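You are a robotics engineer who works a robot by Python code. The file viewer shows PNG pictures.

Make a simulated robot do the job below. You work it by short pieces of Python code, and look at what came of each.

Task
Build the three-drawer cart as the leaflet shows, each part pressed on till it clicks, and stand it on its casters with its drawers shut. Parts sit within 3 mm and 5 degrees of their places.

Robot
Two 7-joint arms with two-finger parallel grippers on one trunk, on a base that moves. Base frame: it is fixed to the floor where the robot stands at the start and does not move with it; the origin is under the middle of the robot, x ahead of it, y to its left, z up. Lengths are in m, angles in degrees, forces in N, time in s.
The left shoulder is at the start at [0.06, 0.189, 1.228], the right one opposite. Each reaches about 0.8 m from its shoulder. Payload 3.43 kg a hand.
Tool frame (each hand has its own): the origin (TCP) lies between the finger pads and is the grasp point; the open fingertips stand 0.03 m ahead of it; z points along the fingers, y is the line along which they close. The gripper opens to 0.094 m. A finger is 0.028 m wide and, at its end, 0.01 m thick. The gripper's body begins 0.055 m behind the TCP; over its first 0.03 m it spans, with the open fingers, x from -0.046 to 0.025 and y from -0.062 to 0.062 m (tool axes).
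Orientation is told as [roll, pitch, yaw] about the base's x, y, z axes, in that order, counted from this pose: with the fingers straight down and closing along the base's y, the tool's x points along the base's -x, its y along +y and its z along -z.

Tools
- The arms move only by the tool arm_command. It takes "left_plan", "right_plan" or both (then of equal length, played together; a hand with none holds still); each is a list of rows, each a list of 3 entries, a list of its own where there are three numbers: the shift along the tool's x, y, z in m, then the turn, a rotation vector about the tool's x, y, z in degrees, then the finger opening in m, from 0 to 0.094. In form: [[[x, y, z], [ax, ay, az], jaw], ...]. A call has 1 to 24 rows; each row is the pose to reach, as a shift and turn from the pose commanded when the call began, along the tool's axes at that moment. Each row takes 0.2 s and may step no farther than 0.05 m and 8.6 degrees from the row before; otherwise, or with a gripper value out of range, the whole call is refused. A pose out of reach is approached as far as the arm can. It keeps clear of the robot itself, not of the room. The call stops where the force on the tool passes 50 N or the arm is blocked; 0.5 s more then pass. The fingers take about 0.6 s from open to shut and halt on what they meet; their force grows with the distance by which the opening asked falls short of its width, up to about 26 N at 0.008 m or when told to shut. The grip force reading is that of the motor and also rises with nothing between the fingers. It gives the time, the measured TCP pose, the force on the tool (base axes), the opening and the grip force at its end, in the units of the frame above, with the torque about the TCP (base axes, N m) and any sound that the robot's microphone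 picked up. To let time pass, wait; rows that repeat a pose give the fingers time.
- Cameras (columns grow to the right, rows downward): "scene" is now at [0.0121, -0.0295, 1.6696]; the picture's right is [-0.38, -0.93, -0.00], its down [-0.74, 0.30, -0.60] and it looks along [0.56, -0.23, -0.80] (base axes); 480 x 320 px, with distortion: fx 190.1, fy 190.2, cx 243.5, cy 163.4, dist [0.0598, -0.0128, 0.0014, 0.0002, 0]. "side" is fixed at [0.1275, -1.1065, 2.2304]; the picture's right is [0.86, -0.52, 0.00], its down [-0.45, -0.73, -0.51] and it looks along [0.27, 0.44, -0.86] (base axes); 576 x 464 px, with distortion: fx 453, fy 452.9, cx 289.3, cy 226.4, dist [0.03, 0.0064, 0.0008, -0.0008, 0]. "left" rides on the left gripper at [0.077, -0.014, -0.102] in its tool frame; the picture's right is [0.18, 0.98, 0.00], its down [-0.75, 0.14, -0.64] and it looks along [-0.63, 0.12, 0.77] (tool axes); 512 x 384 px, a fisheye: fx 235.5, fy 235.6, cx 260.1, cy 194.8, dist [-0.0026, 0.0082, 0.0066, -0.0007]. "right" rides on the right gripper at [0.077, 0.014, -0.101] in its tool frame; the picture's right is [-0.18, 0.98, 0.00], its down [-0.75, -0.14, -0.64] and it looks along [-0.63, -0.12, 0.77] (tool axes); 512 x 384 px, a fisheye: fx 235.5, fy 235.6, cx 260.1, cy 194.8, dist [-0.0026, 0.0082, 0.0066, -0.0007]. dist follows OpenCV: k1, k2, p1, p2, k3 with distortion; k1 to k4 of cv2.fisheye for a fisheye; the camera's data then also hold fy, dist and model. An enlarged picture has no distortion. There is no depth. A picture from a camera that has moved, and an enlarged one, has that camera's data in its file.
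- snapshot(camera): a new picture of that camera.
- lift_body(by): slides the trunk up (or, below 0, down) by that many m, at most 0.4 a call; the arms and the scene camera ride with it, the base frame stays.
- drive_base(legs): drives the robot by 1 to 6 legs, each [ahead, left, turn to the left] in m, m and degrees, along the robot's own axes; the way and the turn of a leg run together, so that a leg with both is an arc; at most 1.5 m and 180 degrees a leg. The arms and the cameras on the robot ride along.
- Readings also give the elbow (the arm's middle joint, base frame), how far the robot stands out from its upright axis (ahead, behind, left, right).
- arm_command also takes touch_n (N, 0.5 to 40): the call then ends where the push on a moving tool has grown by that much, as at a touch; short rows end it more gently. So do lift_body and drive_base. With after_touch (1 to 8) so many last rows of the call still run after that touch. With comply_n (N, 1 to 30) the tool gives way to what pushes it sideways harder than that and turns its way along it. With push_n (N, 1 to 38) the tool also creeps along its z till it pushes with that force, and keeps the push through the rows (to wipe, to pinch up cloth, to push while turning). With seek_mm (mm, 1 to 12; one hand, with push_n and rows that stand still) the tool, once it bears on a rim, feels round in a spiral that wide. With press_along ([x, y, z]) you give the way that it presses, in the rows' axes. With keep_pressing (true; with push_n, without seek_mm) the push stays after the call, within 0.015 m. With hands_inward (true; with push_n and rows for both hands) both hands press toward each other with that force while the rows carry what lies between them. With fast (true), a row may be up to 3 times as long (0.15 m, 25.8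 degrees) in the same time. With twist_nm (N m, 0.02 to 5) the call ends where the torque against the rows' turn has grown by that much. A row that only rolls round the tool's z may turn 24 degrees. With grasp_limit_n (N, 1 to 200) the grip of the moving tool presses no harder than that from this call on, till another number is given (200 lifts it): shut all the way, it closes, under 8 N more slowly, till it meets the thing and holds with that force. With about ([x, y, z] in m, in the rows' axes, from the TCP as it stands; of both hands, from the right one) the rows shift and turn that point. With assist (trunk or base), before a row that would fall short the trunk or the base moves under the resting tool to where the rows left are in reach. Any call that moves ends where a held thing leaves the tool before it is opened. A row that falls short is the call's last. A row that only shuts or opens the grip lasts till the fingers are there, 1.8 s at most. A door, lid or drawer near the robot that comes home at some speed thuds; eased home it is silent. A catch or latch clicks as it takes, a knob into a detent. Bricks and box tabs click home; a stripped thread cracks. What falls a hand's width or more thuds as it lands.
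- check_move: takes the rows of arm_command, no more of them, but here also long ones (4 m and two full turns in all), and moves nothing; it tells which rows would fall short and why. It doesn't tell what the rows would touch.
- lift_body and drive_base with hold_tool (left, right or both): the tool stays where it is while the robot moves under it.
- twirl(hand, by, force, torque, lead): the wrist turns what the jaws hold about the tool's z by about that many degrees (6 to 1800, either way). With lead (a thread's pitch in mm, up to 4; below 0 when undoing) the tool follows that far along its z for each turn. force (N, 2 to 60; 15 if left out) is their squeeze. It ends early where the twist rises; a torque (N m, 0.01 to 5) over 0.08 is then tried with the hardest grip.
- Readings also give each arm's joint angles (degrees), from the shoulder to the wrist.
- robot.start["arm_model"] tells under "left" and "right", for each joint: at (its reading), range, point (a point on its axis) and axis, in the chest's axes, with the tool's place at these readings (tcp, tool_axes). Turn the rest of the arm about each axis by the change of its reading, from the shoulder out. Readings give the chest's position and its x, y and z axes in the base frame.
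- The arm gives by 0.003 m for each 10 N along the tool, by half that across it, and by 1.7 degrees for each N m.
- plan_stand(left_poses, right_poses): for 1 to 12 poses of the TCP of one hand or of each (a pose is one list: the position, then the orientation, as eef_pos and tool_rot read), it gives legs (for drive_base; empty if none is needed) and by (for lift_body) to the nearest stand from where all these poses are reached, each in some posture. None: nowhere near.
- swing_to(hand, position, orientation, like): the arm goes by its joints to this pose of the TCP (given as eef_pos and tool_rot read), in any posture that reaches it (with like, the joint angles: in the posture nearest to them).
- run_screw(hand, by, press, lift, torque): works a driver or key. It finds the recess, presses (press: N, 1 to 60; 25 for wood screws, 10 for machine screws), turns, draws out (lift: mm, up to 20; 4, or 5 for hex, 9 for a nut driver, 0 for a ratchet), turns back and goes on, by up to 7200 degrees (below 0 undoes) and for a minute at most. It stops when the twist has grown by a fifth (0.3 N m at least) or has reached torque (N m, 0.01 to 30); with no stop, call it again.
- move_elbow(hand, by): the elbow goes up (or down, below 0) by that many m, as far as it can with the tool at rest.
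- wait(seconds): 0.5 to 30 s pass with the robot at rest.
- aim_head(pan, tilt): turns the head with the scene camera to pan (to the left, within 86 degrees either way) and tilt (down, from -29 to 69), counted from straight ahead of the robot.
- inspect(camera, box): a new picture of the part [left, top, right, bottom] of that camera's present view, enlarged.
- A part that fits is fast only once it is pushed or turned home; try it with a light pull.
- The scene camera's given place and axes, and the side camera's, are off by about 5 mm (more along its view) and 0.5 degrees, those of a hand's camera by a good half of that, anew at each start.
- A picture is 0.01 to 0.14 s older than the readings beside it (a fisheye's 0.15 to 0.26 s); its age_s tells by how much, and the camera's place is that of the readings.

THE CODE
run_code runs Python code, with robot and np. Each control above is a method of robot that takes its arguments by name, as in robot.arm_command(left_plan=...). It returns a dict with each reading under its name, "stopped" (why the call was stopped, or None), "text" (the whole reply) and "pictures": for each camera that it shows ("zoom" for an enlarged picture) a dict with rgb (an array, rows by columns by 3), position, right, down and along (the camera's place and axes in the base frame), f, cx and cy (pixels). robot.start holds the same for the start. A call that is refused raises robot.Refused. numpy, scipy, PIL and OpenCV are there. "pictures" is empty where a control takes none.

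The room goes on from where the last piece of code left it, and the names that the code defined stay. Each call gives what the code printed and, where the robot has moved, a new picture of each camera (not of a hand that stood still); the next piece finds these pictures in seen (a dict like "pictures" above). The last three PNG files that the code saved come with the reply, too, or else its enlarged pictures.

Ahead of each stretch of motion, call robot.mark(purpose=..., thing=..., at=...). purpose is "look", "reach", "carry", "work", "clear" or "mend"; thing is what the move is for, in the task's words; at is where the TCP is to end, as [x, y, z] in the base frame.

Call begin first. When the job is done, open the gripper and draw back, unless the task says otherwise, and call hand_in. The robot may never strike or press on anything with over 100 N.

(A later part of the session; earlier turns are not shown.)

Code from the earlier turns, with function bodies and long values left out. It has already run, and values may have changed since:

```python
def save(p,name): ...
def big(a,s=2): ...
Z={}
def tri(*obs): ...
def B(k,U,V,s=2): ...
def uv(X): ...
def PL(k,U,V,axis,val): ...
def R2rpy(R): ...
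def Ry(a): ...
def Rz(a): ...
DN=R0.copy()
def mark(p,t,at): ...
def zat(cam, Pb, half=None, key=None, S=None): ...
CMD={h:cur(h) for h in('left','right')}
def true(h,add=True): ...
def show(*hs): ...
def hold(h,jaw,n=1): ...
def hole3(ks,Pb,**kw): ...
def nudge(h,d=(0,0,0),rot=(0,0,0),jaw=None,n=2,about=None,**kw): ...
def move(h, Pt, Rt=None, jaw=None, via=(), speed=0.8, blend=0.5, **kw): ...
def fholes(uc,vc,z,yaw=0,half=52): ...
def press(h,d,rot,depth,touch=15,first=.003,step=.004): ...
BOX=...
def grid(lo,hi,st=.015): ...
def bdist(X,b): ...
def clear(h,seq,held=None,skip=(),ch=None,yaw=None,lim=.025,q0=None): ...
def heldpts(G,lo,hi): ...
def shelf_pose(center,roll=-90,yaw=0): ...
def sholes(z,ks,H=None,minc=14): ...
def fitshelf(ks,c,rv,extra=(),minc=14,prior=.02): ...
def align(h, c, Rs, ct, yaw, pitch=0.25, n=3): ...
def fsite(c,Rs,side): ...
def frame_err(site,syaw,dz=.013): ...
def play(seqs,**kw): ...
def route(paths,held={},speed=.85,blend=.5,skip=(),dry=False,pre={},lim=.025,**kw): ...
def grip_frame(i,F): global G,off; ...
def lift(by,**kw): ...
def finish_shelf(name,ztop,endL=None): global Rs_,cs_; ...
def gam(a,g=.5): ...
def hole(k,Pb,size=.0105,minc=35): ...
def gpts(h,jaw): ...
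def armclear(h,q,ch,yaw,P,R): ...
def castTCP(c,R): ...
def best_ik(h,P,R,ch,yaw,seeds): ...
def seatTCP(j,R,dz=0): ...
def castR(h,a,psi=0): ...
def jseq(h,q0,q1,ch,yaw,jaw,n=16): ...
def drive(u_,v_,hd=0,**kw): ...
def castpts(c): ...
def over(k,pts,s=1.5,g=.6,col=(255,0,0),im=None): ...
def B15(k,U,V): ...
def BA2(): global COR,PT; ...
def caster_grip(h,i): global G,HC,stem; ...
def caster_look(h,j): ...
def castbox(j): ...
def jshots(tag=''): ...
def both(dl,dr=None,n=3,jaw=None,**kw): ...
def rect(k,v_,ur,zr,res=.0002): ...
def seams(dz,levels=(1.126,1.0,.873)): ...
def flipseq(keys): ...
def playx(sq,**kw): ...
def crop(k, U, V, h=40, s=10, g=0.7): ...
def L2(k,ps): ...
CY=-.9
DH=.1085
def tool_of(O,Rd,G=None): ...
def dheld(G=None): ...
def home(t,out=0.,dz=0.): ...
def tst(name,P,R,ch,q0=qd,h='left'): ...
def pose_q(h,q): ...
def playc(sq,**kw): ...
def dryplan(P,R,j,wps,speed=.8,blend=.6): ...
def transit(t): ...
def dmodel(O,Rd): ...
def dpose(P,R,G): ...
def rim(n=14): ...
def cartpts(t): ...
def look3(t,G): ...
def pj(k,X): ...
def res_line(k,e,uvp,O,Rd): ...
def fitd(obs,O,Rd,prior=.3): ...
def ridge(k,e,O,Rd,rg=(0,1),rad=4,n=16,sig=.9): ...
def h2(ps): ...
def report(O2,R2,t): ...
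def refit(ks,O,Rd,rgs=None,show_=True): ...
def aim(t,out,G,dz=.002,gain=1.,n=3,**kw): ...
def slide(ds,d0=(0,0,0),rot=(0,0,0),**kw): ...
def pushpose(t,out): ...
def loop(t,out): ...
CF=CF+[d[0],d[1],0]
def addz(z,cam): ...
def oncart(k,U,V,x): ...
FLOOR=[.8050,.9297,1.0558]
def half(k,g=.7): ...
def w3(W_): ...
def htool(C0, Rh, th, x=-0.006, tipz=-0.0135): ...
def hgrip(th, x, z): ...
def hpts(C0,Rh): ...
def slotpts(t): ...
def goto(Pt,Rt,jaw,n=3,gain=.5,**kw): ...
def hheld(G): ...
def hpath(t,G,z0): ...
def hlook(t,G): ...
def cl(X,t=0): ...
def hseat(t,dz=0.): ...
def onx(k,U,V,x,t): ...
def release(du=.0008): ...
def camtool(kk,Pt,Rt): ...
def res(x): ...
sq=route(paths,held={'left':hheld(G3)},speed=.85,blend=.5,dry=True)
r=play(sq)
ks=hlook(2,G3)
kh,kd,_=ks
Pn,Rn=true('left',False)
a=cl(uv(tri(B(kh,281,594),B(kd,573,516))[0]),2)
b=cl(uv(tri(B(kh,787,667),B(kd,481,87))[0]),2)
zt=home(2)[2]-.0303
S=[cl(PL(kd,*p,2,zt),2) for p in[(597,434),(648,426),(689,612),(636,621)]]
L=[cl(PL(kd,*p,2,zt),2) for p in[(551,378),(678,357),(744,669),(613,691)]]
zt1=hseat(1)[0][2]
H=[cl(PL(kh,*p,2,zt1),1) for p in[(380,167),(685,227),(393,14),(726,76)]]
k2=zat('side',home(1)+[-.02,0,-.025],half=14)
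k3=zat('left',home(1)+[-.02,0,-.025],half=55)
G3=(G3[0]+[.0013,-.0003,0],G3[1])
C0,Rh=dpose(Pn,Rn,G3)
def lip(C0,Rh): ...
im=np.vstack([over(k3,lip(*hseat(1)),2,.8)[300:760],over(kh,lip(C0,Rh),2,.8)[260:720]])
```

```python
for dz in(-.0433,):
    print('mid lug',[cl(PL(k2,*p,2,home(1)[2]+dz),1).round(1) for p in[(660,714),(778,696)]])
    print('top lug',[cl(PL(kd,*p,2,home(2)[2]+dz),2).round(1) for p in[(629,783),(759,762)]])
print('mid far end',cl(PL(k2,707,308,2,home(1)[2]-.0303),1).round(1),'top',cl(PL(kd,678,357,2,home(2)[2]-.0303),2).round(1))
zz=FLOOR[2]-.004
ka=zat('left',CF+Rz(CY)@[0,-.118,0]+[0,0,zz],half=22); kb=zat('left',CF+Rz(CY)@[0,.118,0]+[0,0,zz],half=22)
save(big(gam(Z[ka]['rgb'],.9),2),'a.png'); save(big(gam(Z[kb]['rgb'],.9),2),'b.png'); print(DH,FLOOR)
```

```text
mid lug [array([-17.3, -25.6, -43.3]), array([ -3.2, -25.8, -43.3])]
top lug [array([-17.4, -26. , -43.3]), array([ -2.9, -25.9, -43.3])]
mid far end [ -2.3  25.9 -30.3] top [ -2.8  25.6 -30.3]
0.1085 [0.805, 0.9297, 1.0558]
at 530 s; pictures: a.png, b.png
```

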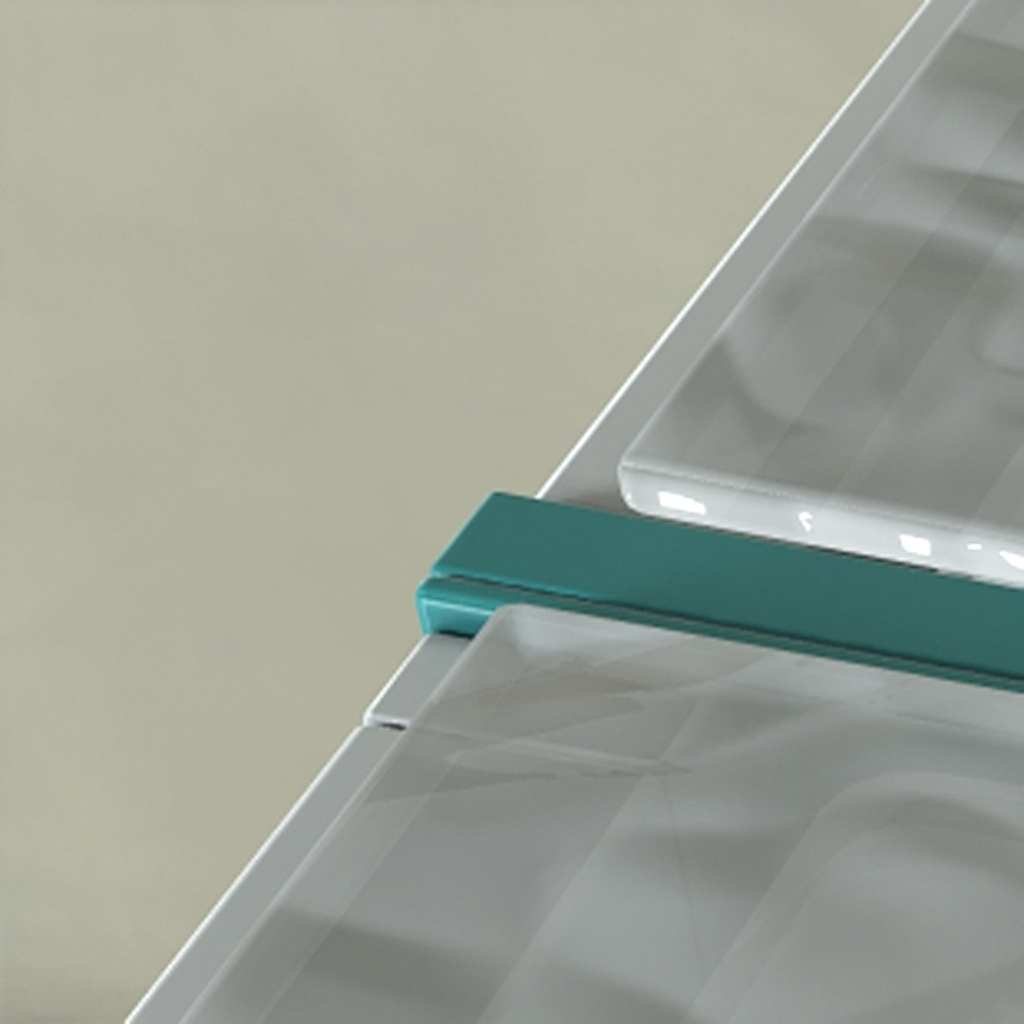

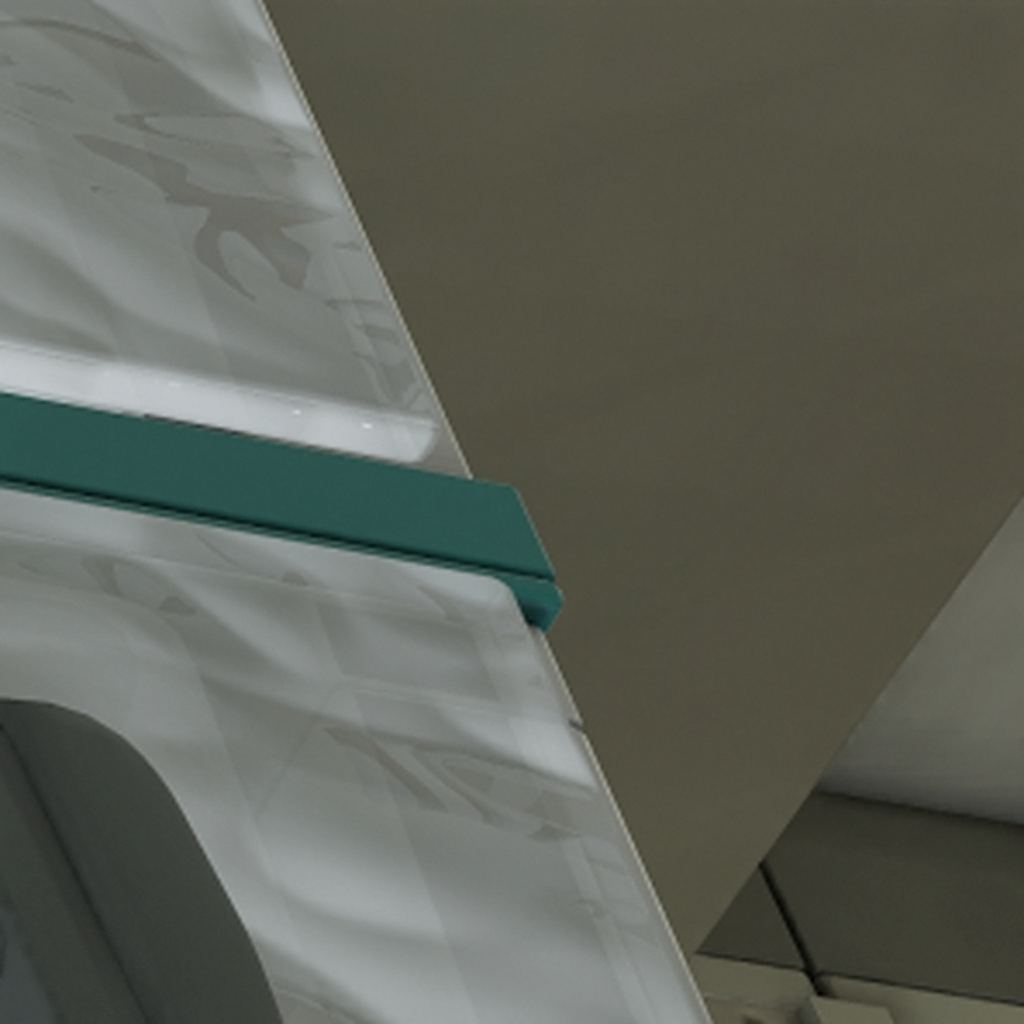

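```python
Cc,Rc=hseat(2,.0228); Cc=Cc+Rz(CY)@[-.0002,-.0003,0]
r=goto(*tool_of(Cc,Rc,G3),0.)
ks=hlook(2,G3); kh,kd,_=ks
Pn,Rn=true('left',False); C0,Rh=dpose(Pn,Rn,G3)
k3=zat('left',home(1)+[-.02,0,-.025],half=55); save(over(k3,lip(*hseat(1)),2,.8),'c.png')
```

```text
t=531.3 stopped: None | 
  off left [-1.7  1.2 -0.3] [-0.08 -0.01 -0.02]
  left [0.4705 0.2331 1.1818] rpy [ 0.3 -9.3 -0.6] F [0.2 0.2 0.9] T [ 0.02 -0.06 -0.05] w 0.0712 g 25.9 q [70, 36, 26, 66, 12, 49, -78]
  to target [-0.9  0.2 -0. ] [-0.03  0.02 -0.03]
handle rel seat [-1.1 -0.1 22.8] [-0.03  0.02 -0.03]
at 531 s; pictures: scene, left, side, a.png, b.png, c.png
```

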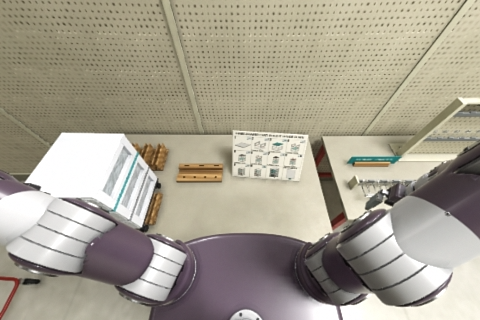

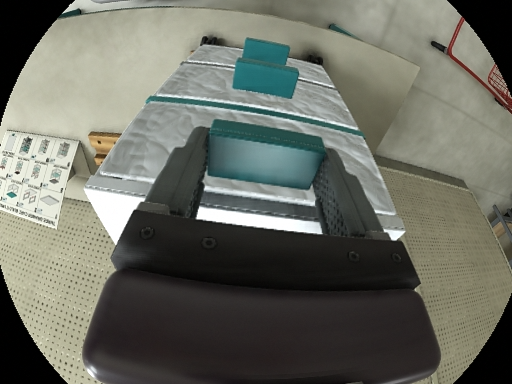

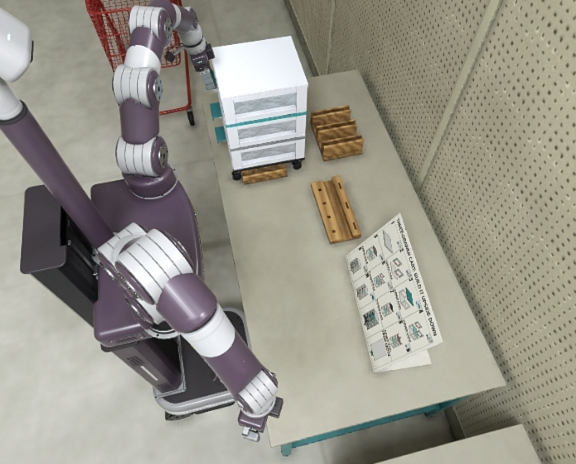

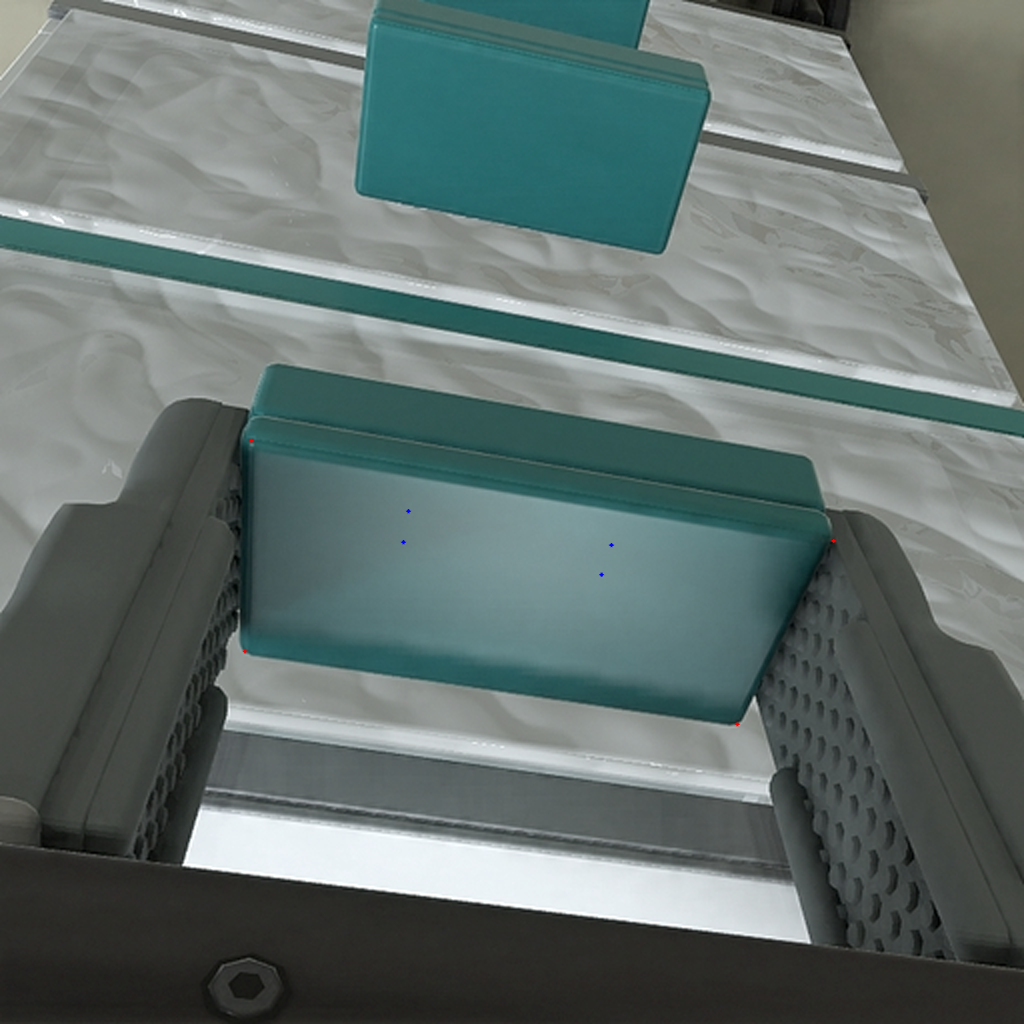

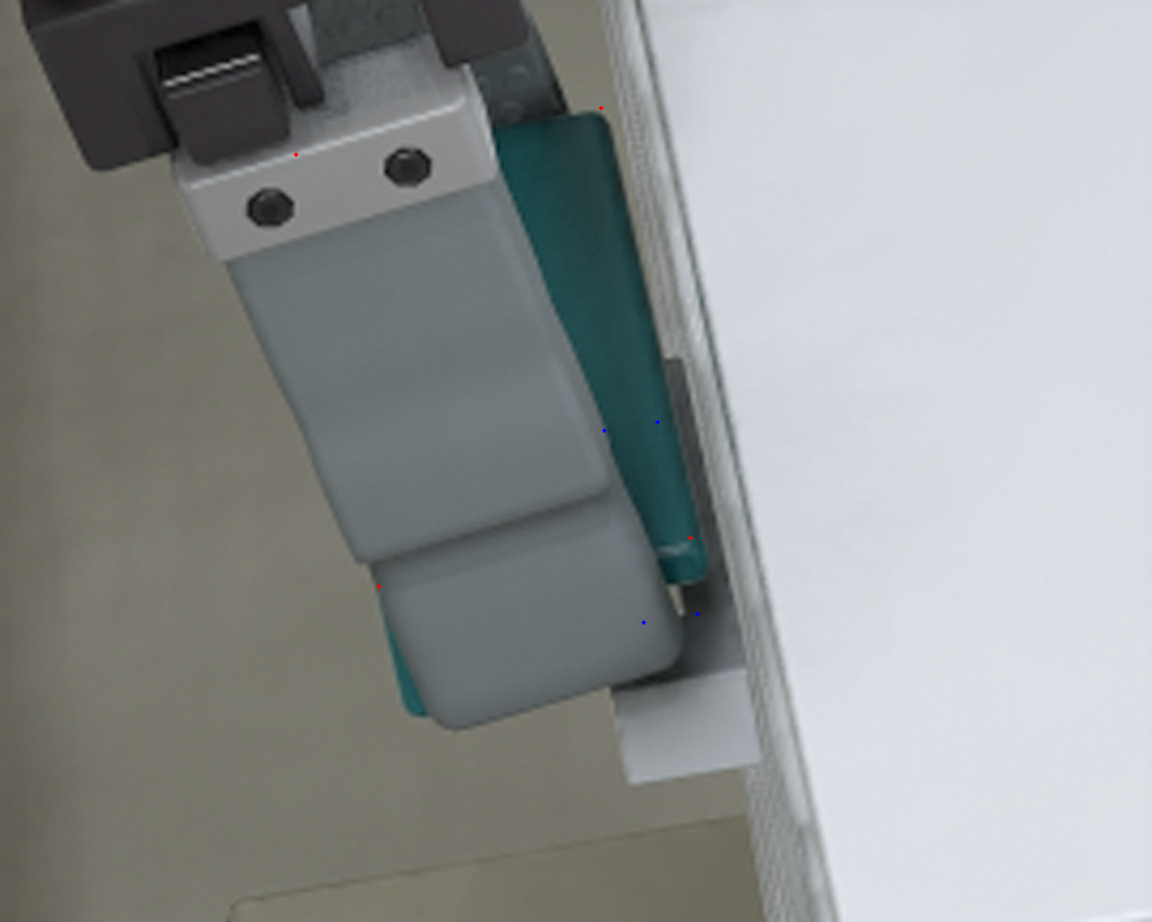

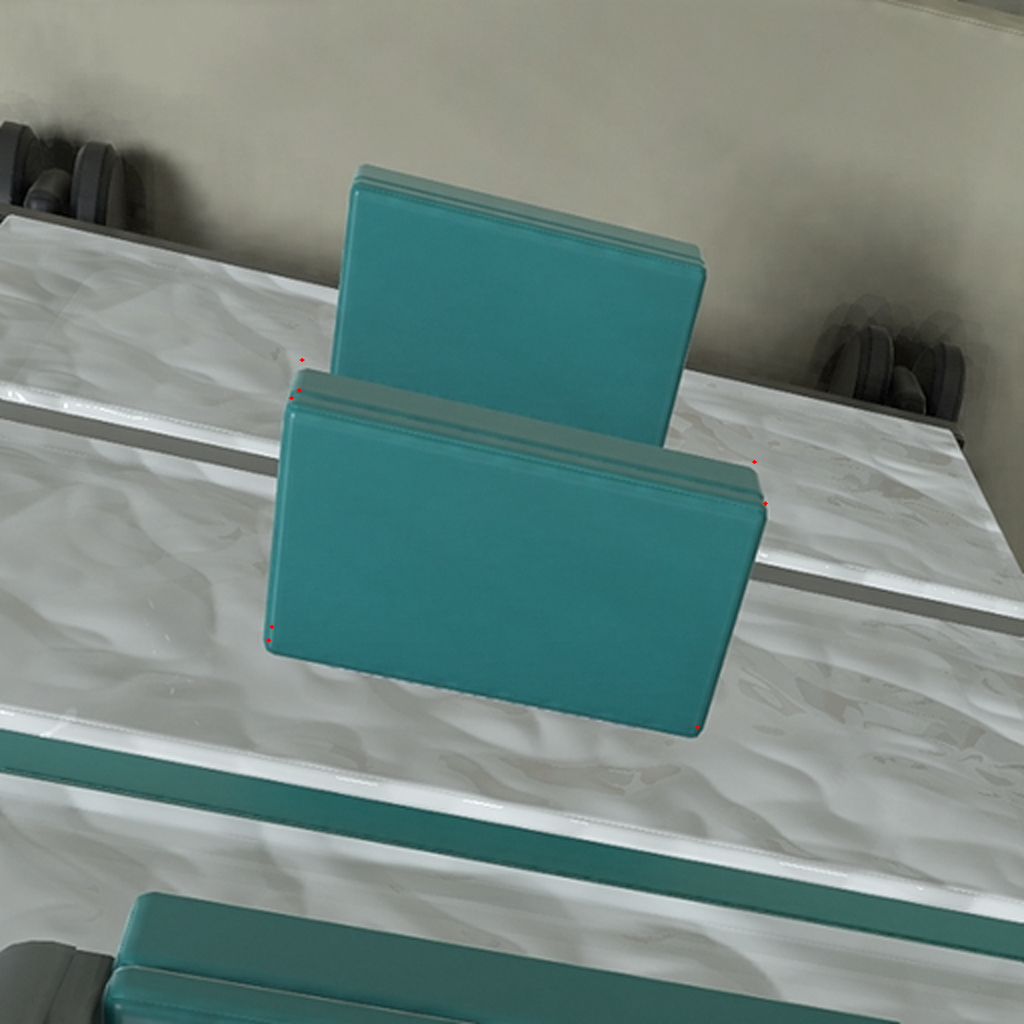

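```python
mark('work','third handle',tool_of(*hseat(2,0.),G3)[0])
r=press('left',[.0004,0],[0,0,0],.025,touch=5,first=.001,step=.004); print(r['text'][-400:])
ks=hlook(2,G3)
```

```text
t=533.4 stopped: stopped in row 7 (left hand): the force on the tool changed by as much as was asked; the commanded pose now lies on the row's line, as far along as the tool got | 
   heard snap
  off left [-2.4 -1.6  2.5] [-0.3   0.38  0.12]
  left [0.4698 0.2307 1.1595] rpy [ 0.  -8.9 -0.4] F [0.3 0.3 0.6] T [-0.14  0.22  0.04] w 0.0712 g 25.9 q [69, 38, 27, 66, 12, 47, -78]
: [0.076, -0.4513, -17.4]
stands out: [0.299, 0.264, 0.693, 0.501]
chest position: [0.0778, -0.4538, 1.3519]
chest axes: [[0.9548, -0.2972, -0.0003], [0.2972, 0.9548, -0.0005], [0.0005, 0.0004, 1.0]]
head pan, tilt: [0.0, 56.1]
heard: snap
stopped in row 7 (left hand): the force on the tool changed by as much as was asked; the commanded pose now lies on the row's line, as far along as the tool got
handle rel seat [-1.9 -2.6  0.5] [-0.27  0.4   0.11]
at 533 s; pictures: scene, left, side, a.png, b.png, c.png
```

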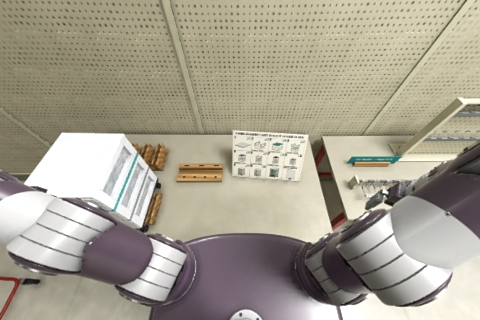

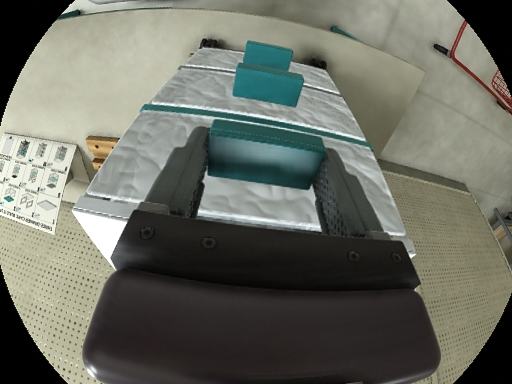

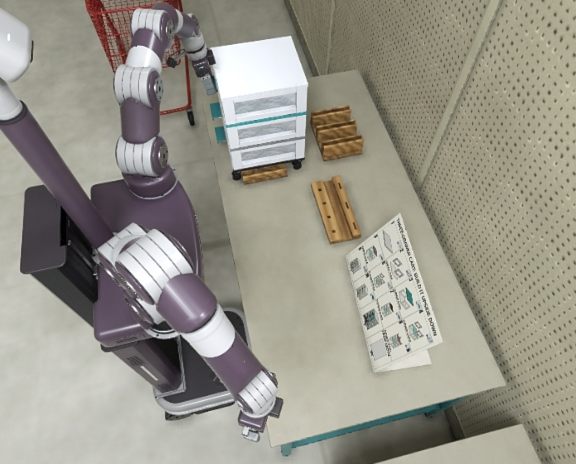

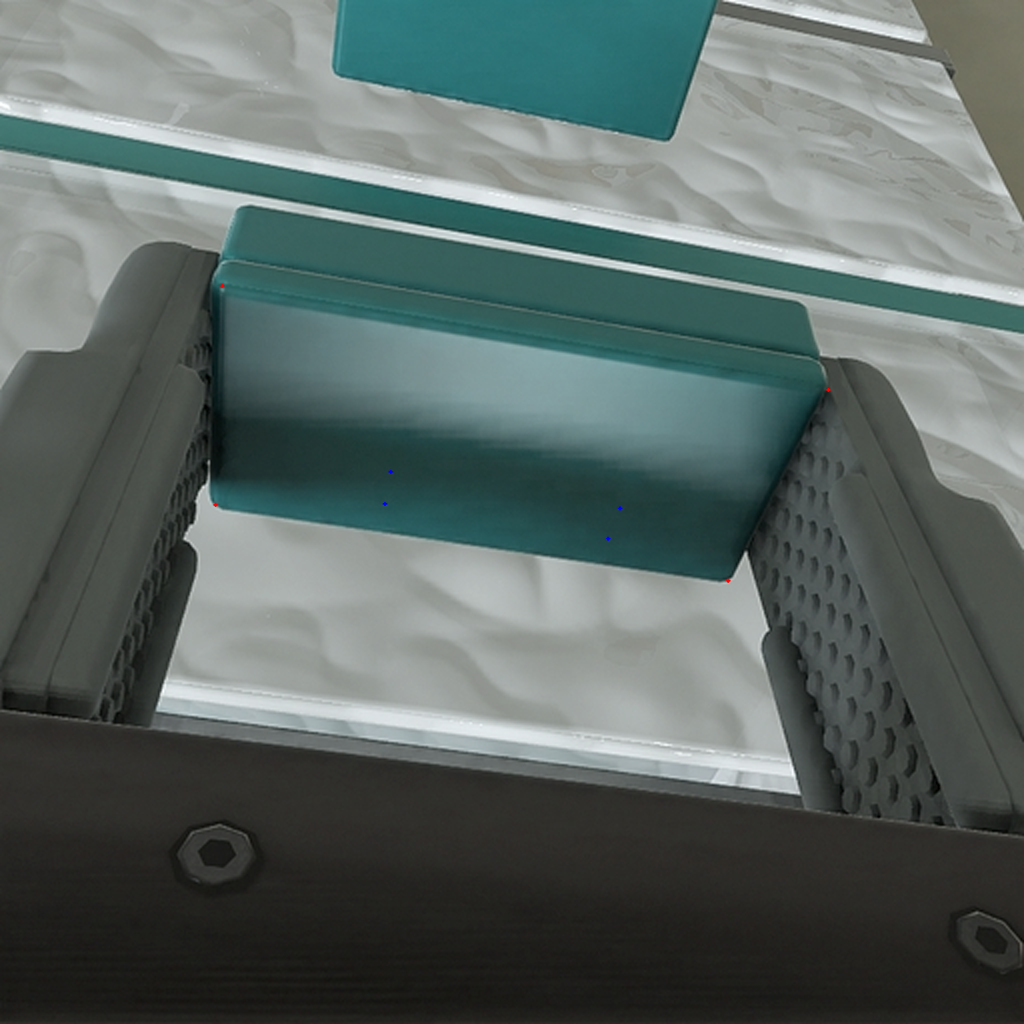

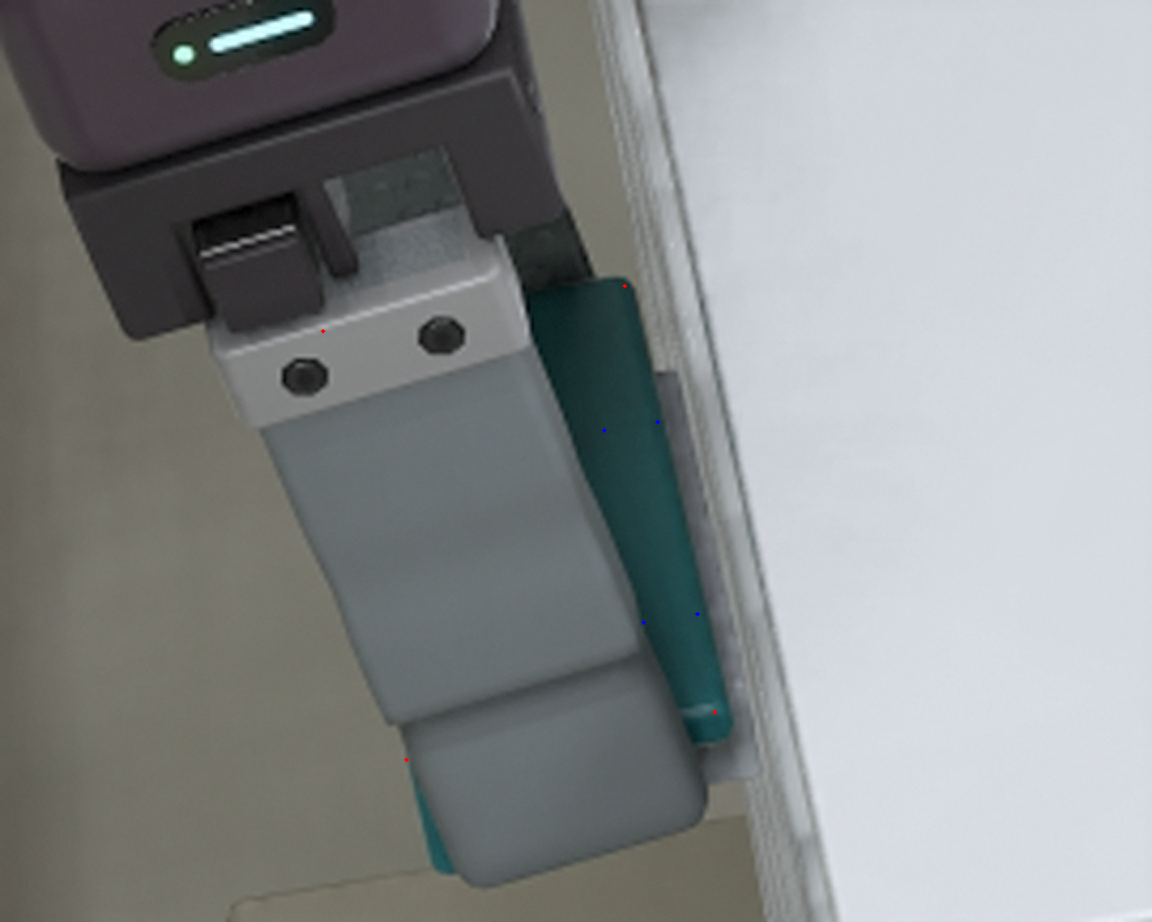

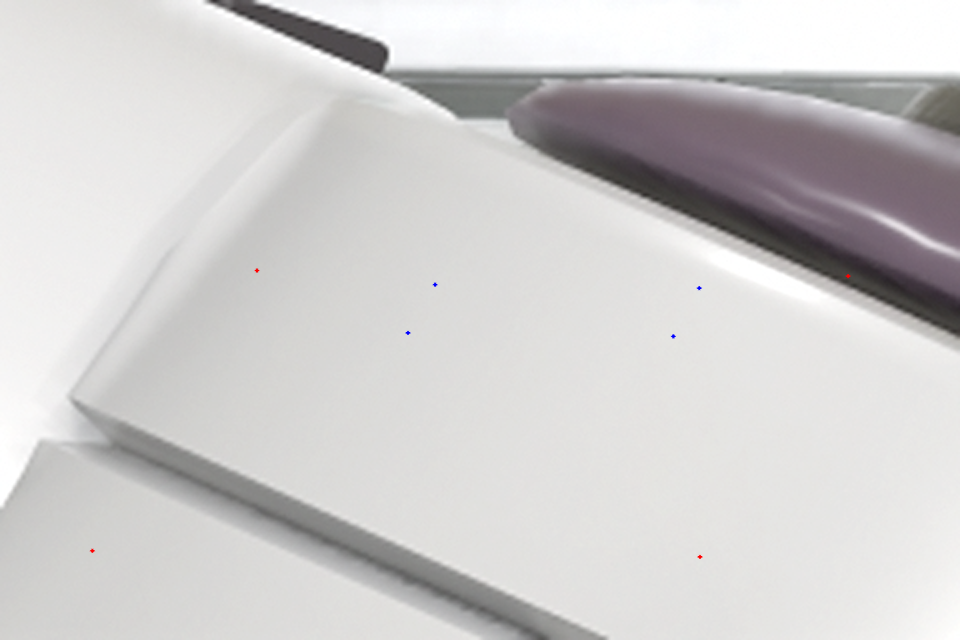

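```python
kh,kd,_=ks
print('lug far',cl(PL(kd,677,370,2,home(2)[2]-.0303),2).round(1),'near bottom',cl(PL(kd,757,776,2,home(2)[2]-.0433),2).round(1))
print('h3 rear corners',[cl(PL(kd,*p,2,home(2)[2]-.0253),2).round(1) for p in[(630,279),(724,708)]])
print('h2 rear corners',[cl(PL(k2,*p,2,home(1)[2]-.0253),1).round(1) for p in[(669,222),(755,640)]])
ka2=zat('left',CF+Rz(CY)@[0,-.118,0]+[0,0,zz],half=22); kb2=zat('left',CF+Rz(CY)@[0,.118,0]+[0,0,zz],half=22)
save(np.hstack([gam(Z[ka2]['rgb'],.9),gam(Z[kb2]['rgb'],.9)]),'a.png')
k2b=zat('side',home(1)+[-.02,0,-.025],half=14); save(over(k2b,hpts(*hseat(1)),2,.8),'b.png')
kc=zat('side',CF+Rz(CY)@[0,-.118,0]+[0,0,1.12],half=20); save(big(gam(Z[kc]['rgb'],1.3),2),'c.png')
```

```text
lug far [ -3.2  23.5 -30.3] near bottom [ -3.4 -28.1 -43.3]
h3 rear corners [array([ -6.4,  33.6, -25.3]), array([ -5.9, -36.6, -25.3])]
h2 rear corners [array([ -4.8,  35.9, -25.3]), array([ -4.9, -34.2, -25.3])]
at 533 s; pictures: a.png, b.png, c.png
```

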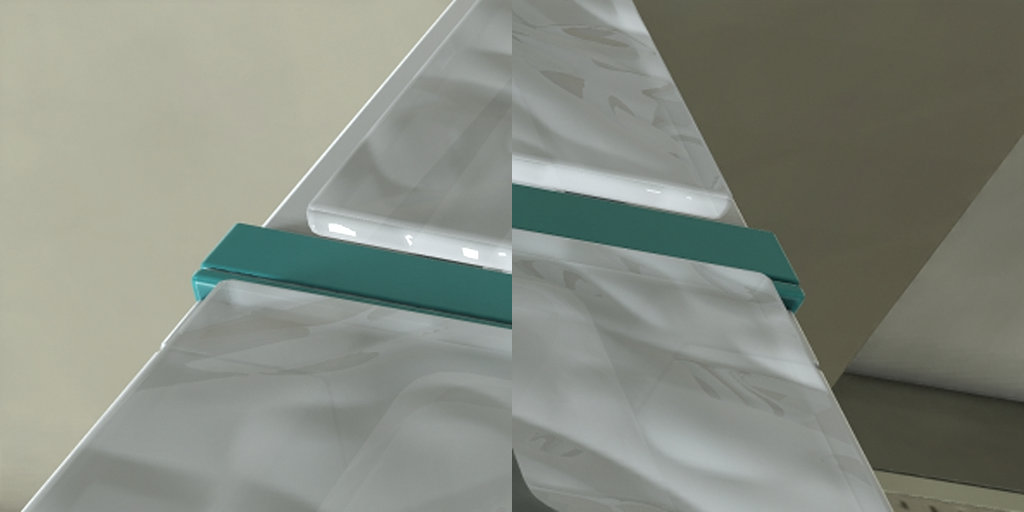

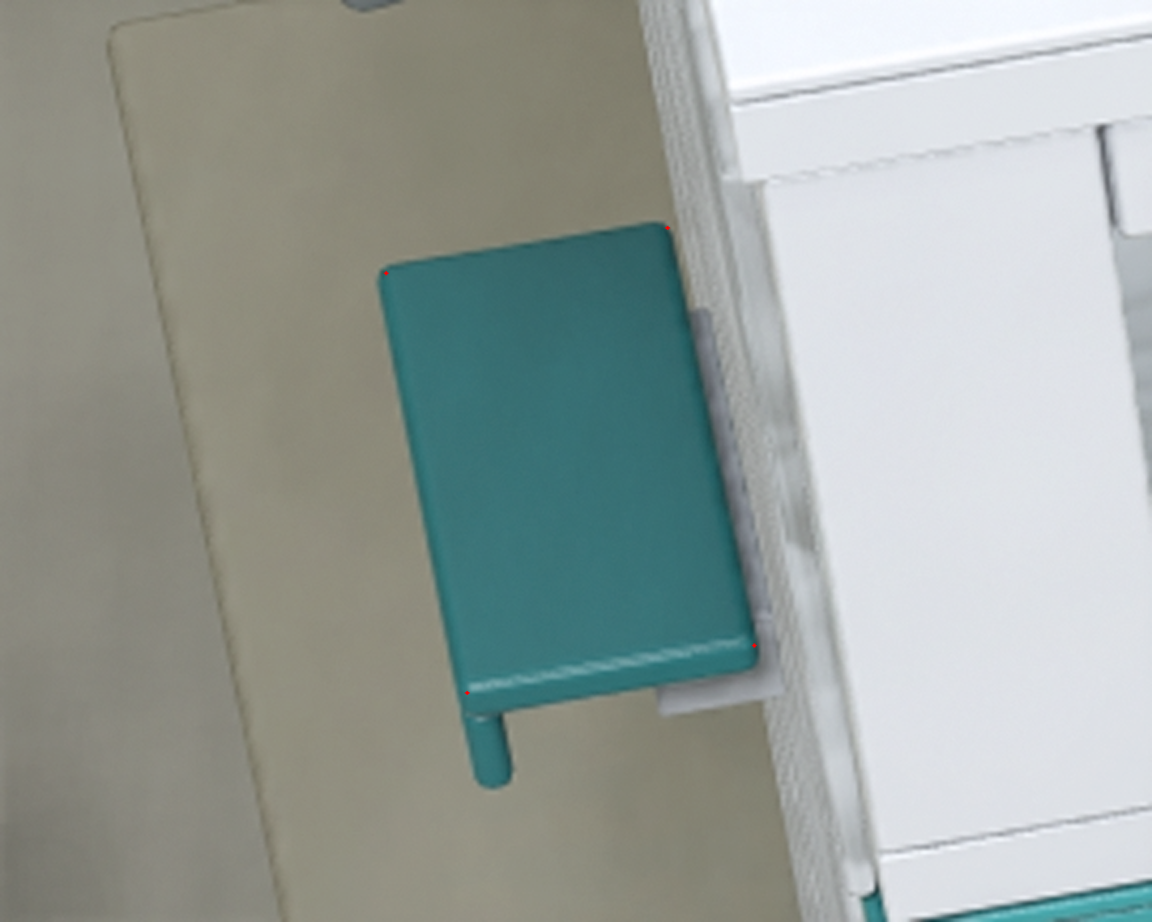

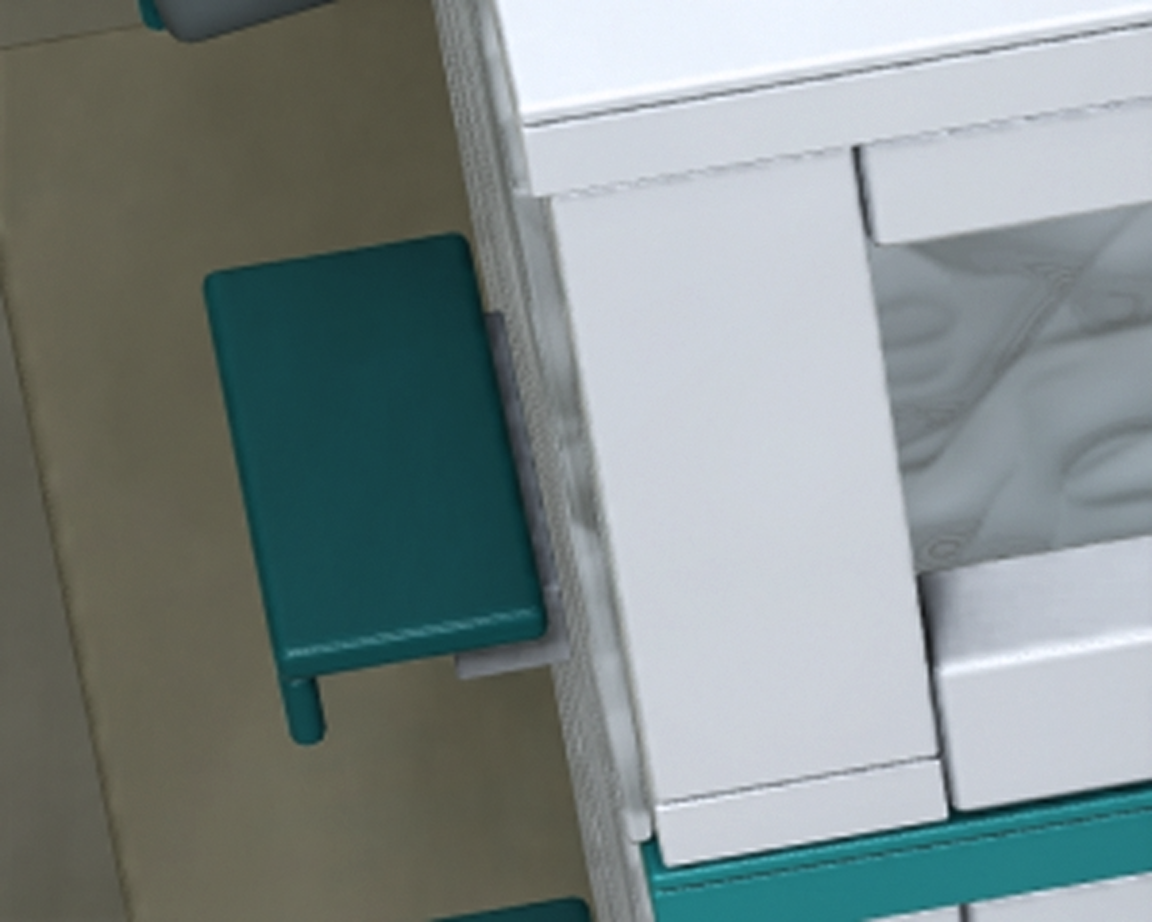

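```python
P,R=CMD['left']
mark('work','top drawer',P+[.001,.0022,0])
r=play({'left':[(P+np.array([.0011,.0022,0])*f,R,0.) for f in(.5,1.)]},touch_n=3); show('left')
ks=hlook(2,G3); kh,kd,_=ks
ka2=zat('left',CF+Rz(CY)@[0,-.118,0]+[0,0,zz],half=22); kb2=zat('left',CF+Rz(CY)@[0,.118,0]+[0,0,zz],half=22)
save(np.hstack([gam(Z[ka2]['rgb'],.9),gam(Z[kb2]['rgb'],.9)]),'a.png')
k2b=zat('side',home(1)+[-.02,0,-.025],half=14); save(over(k2b,hpts(*hseat(1)),2,.8),'c.png')
```

```text
t=534.5 stopped: stopped in row 2 (left hand): the force on the tool changed by as much as was asked; the commanded pose now lies on the row's line, as far along as the tool got | 
  off left [-0.2  0.7  0.8] [-0.16  0.12 -0.23]
  left [0.4706 0.2336 1.1603] rpy [-0.1 -8.8 -0.7] F [-1.3  0.5  0.6] T [-0.24  0.21  0.02] w 0.0711 g 25.8 q [69, 38, 26, 66, 11, 47, -78]
handle rel seat [-1.1  0.2  1.2] [-0.44  0.52 -0.13]
at 534 s; pictures: scene, side, b.png, a.png, c.png
```

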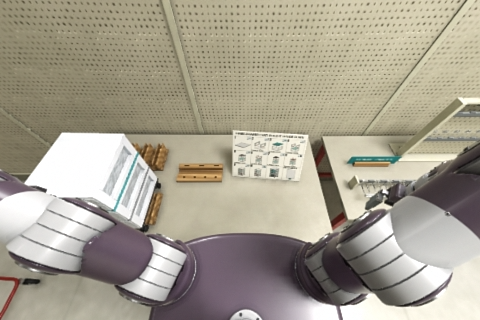

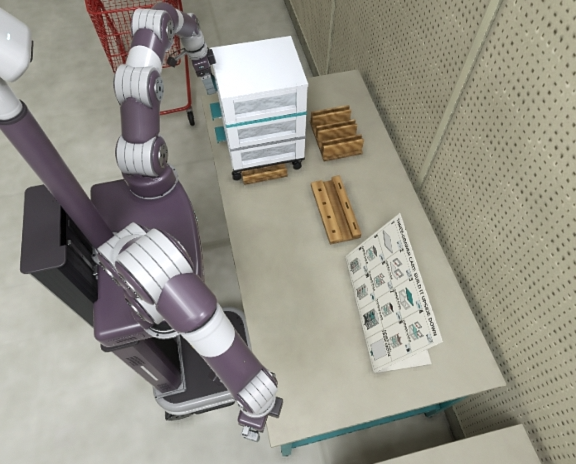

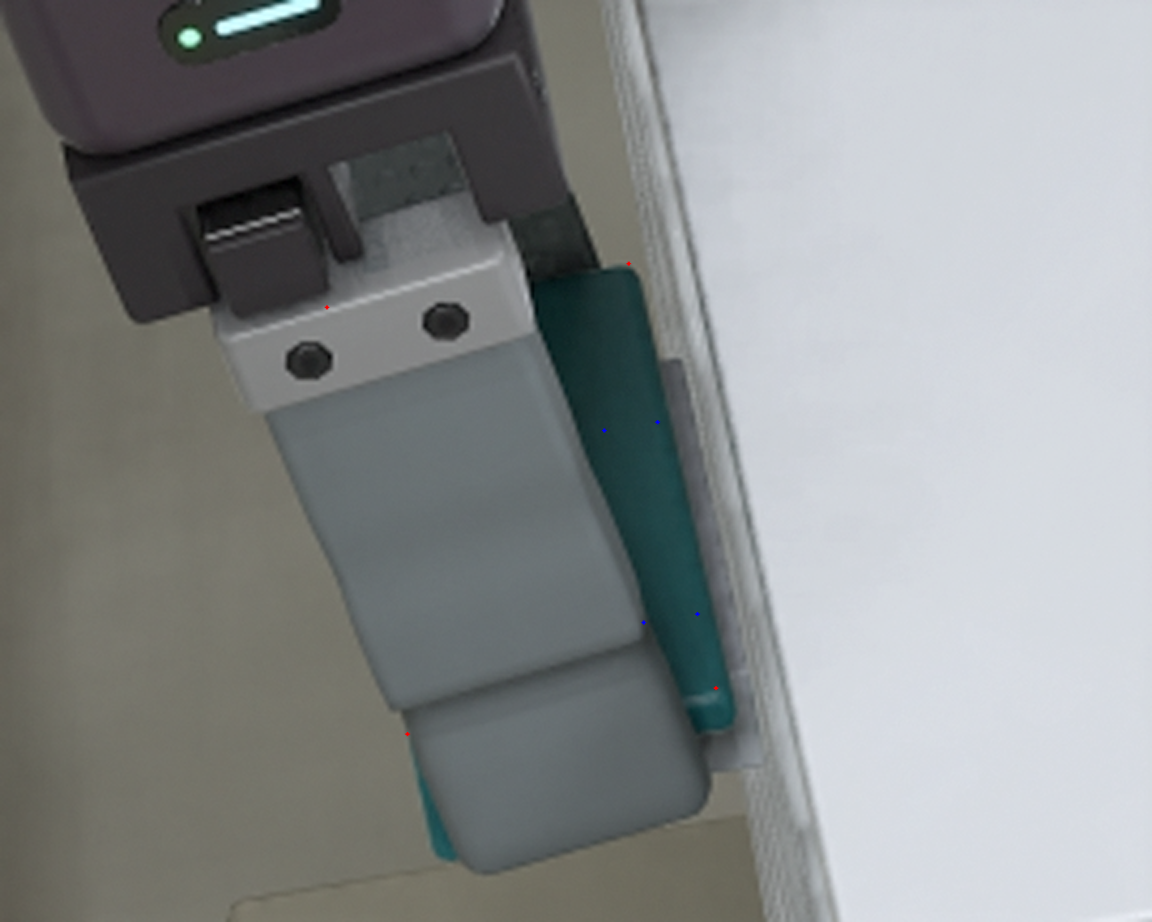

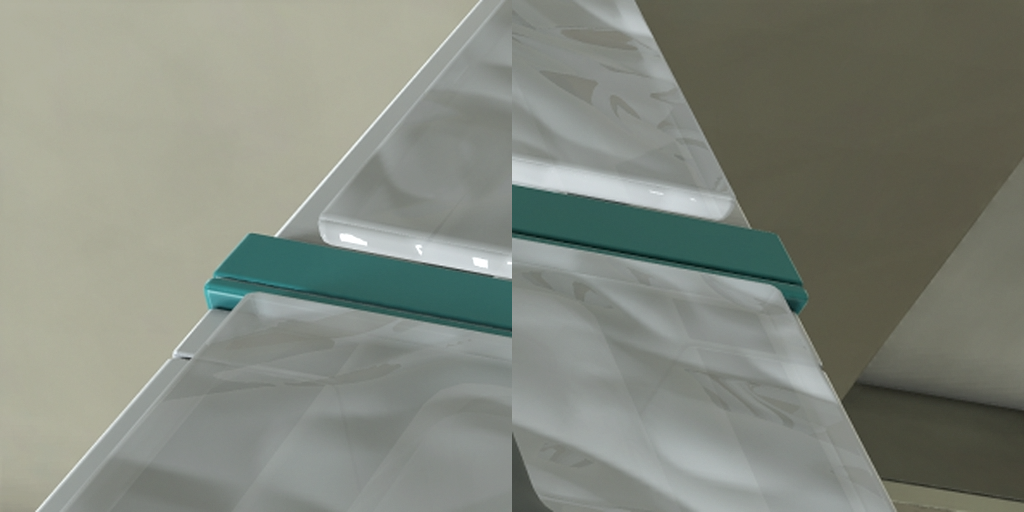

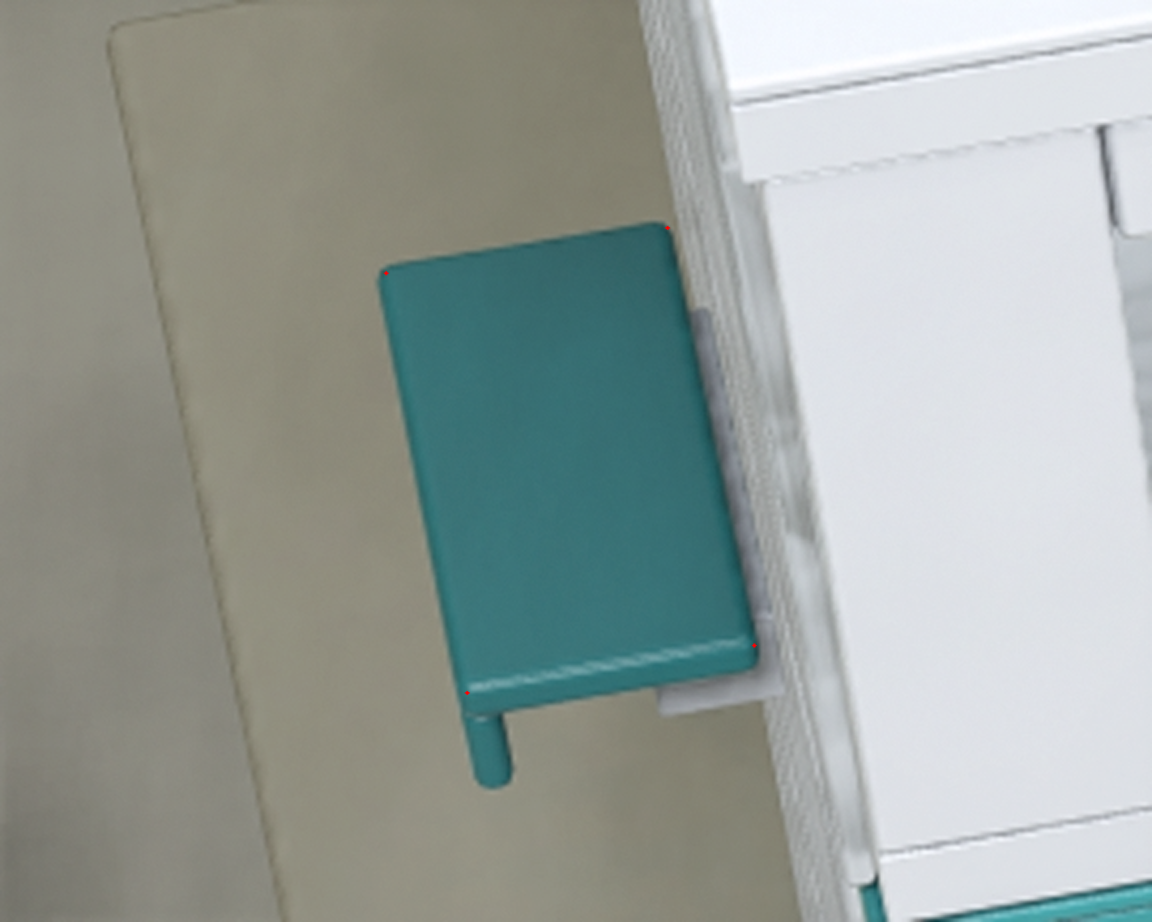

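```python
P,R=CMD['left']; Pe=np.array([.36,.13,1.22])
mark('clear','third handle',Pe)
r=play({'left':hold('left',.088,1)}); show('left')
BOX['lug2']=([.457,.197,1.117],[.5,.27,1.14])
paths={'left':[(P+[-.018,0,.018],R,.088),(P+[-.06,-.012,.042],R,.088),(Pe,Ry(-10)@DN,.088)]}
sq=route(paths,speed=.7,blend=.5,dry=True)
for P_,R_,j in sq['left']: print(np.round(P_,4),R2rpy(R_).round(1),round(j,3))
r=play(sq); show('left','right'); print(r['text'][-200:])
```

```text
t=535.0 stopped: None | 
  off left [ 0.4 -1.6  0.9] [ 0.21 -0.7   0.06]
  left [0.4711 0.232  1.1612] rpy [ 0.1 -9.5 -0.6] F [ 0.1 -0.3 -0.3] T [ 0.01 -0.01 -0.02] w 0.0881 g 0.1 q [69, 38, 27, 66, 12, 46, -78]
 clear left 7 rows; ik 0.0 end q [ 81.   7.  36.  96.  15.  40. -92.] min|q6| 40.0 max dq 7.0 {('finger', 'cart'): (0.016, 0), ('finger', 'lug2'): (0.007, 0)}
 check: every row is in reach
[0.4593 0.2331 1.1714] [-0.1 -8.9 -0.7] 0.088
[0.4338 0.2282 1.189 ] [-0.1 -8.8 -0.7] 0.088
[0.4102 0.215  1.2015] [-0.1 -8.9 -0.6] 0.088
[0.3934 0.1904 1.2083] [-0.1 -9.2 -0.4] 0.088
[0.3782 0.1629 1.2136] [-0.  -9.6 -0.2] 0.088
[0.3661 0.141  1.2179] [-0.  -9.9 -0.1] 0.088
[0.36 0.13 1.22] [  0. -10.   0.] 0.088
t=536.9 stopped: None | 
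  off left [ 0.  -2.9 -0.9] [ 0.44 -0.19  0.13]
  left [0.36   0.1271 1.2191] rpy [  0.4 -10.2   0.1] F [ 0.2  0.7 -0.2] T [-0.01  0.02  0.  ] w 0.0881 g 0.0 q [81, 6, 37, 97, 16, 40, -93]
  right [ 0.426  -0.8503  1.2264] rpy [  0.   -0.  -30.3] F [-0.6 -0.7 -0.6] T [-0.03 -0.02 -0.01] w 0.0944 g 0.0 q [58, -1, 32, 113, 0, 36, -28]
.4]
stands out: [0.271, 0.264, 0.597, 0.501]
chest position: [0.0753, -0.4532, 1.352]
chest axes: [[0.9548, -0.2972, 0.0], [0.2972, 0.9548, -0.0002], [0.0001, 0.0002, 1.0]]
head pan, tilt: [0.0, 56.1]
at 537 s; pictures: scene, left, side
```

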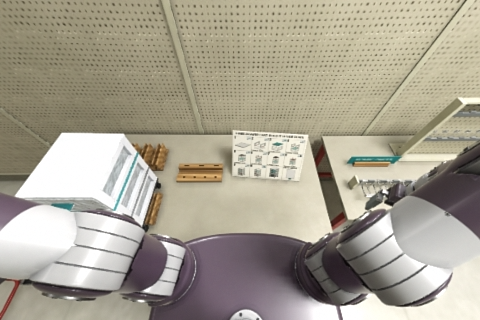

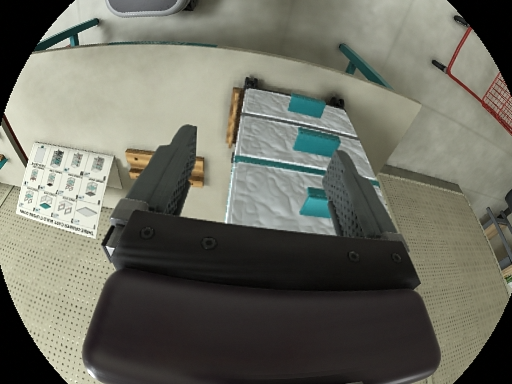

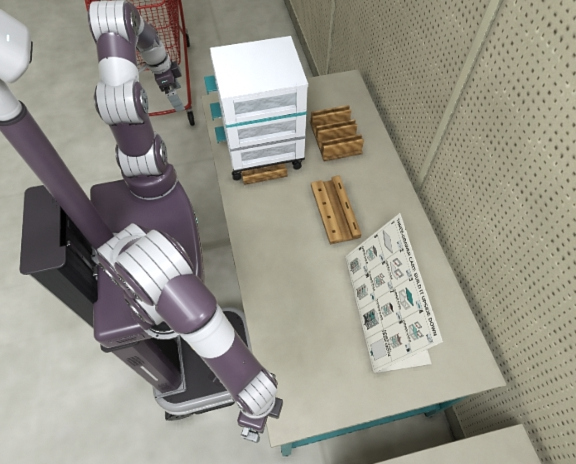

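```python
ims=[]
for t in(2,1,0):
    kk=zat('side',home(t)+[-.02,0,-.025],half=14); ims.append(over(kk,lip(*hseat(t)),1,.9))
save(np.hstack(ims),'a.png')
kk=zat('side',CF+[.13,-.06,.96],half=95); save(big(gam(Z[kk]['rgb'],1.1),2),'b.png')
kk=zat('left',CF+[0,-.02,.97],half=90); save(big(gam(Z[kk]['rgb'],.9),2),'c.png')
```

```text
at 537 s; pictures: a.png, b.png, c.png
```

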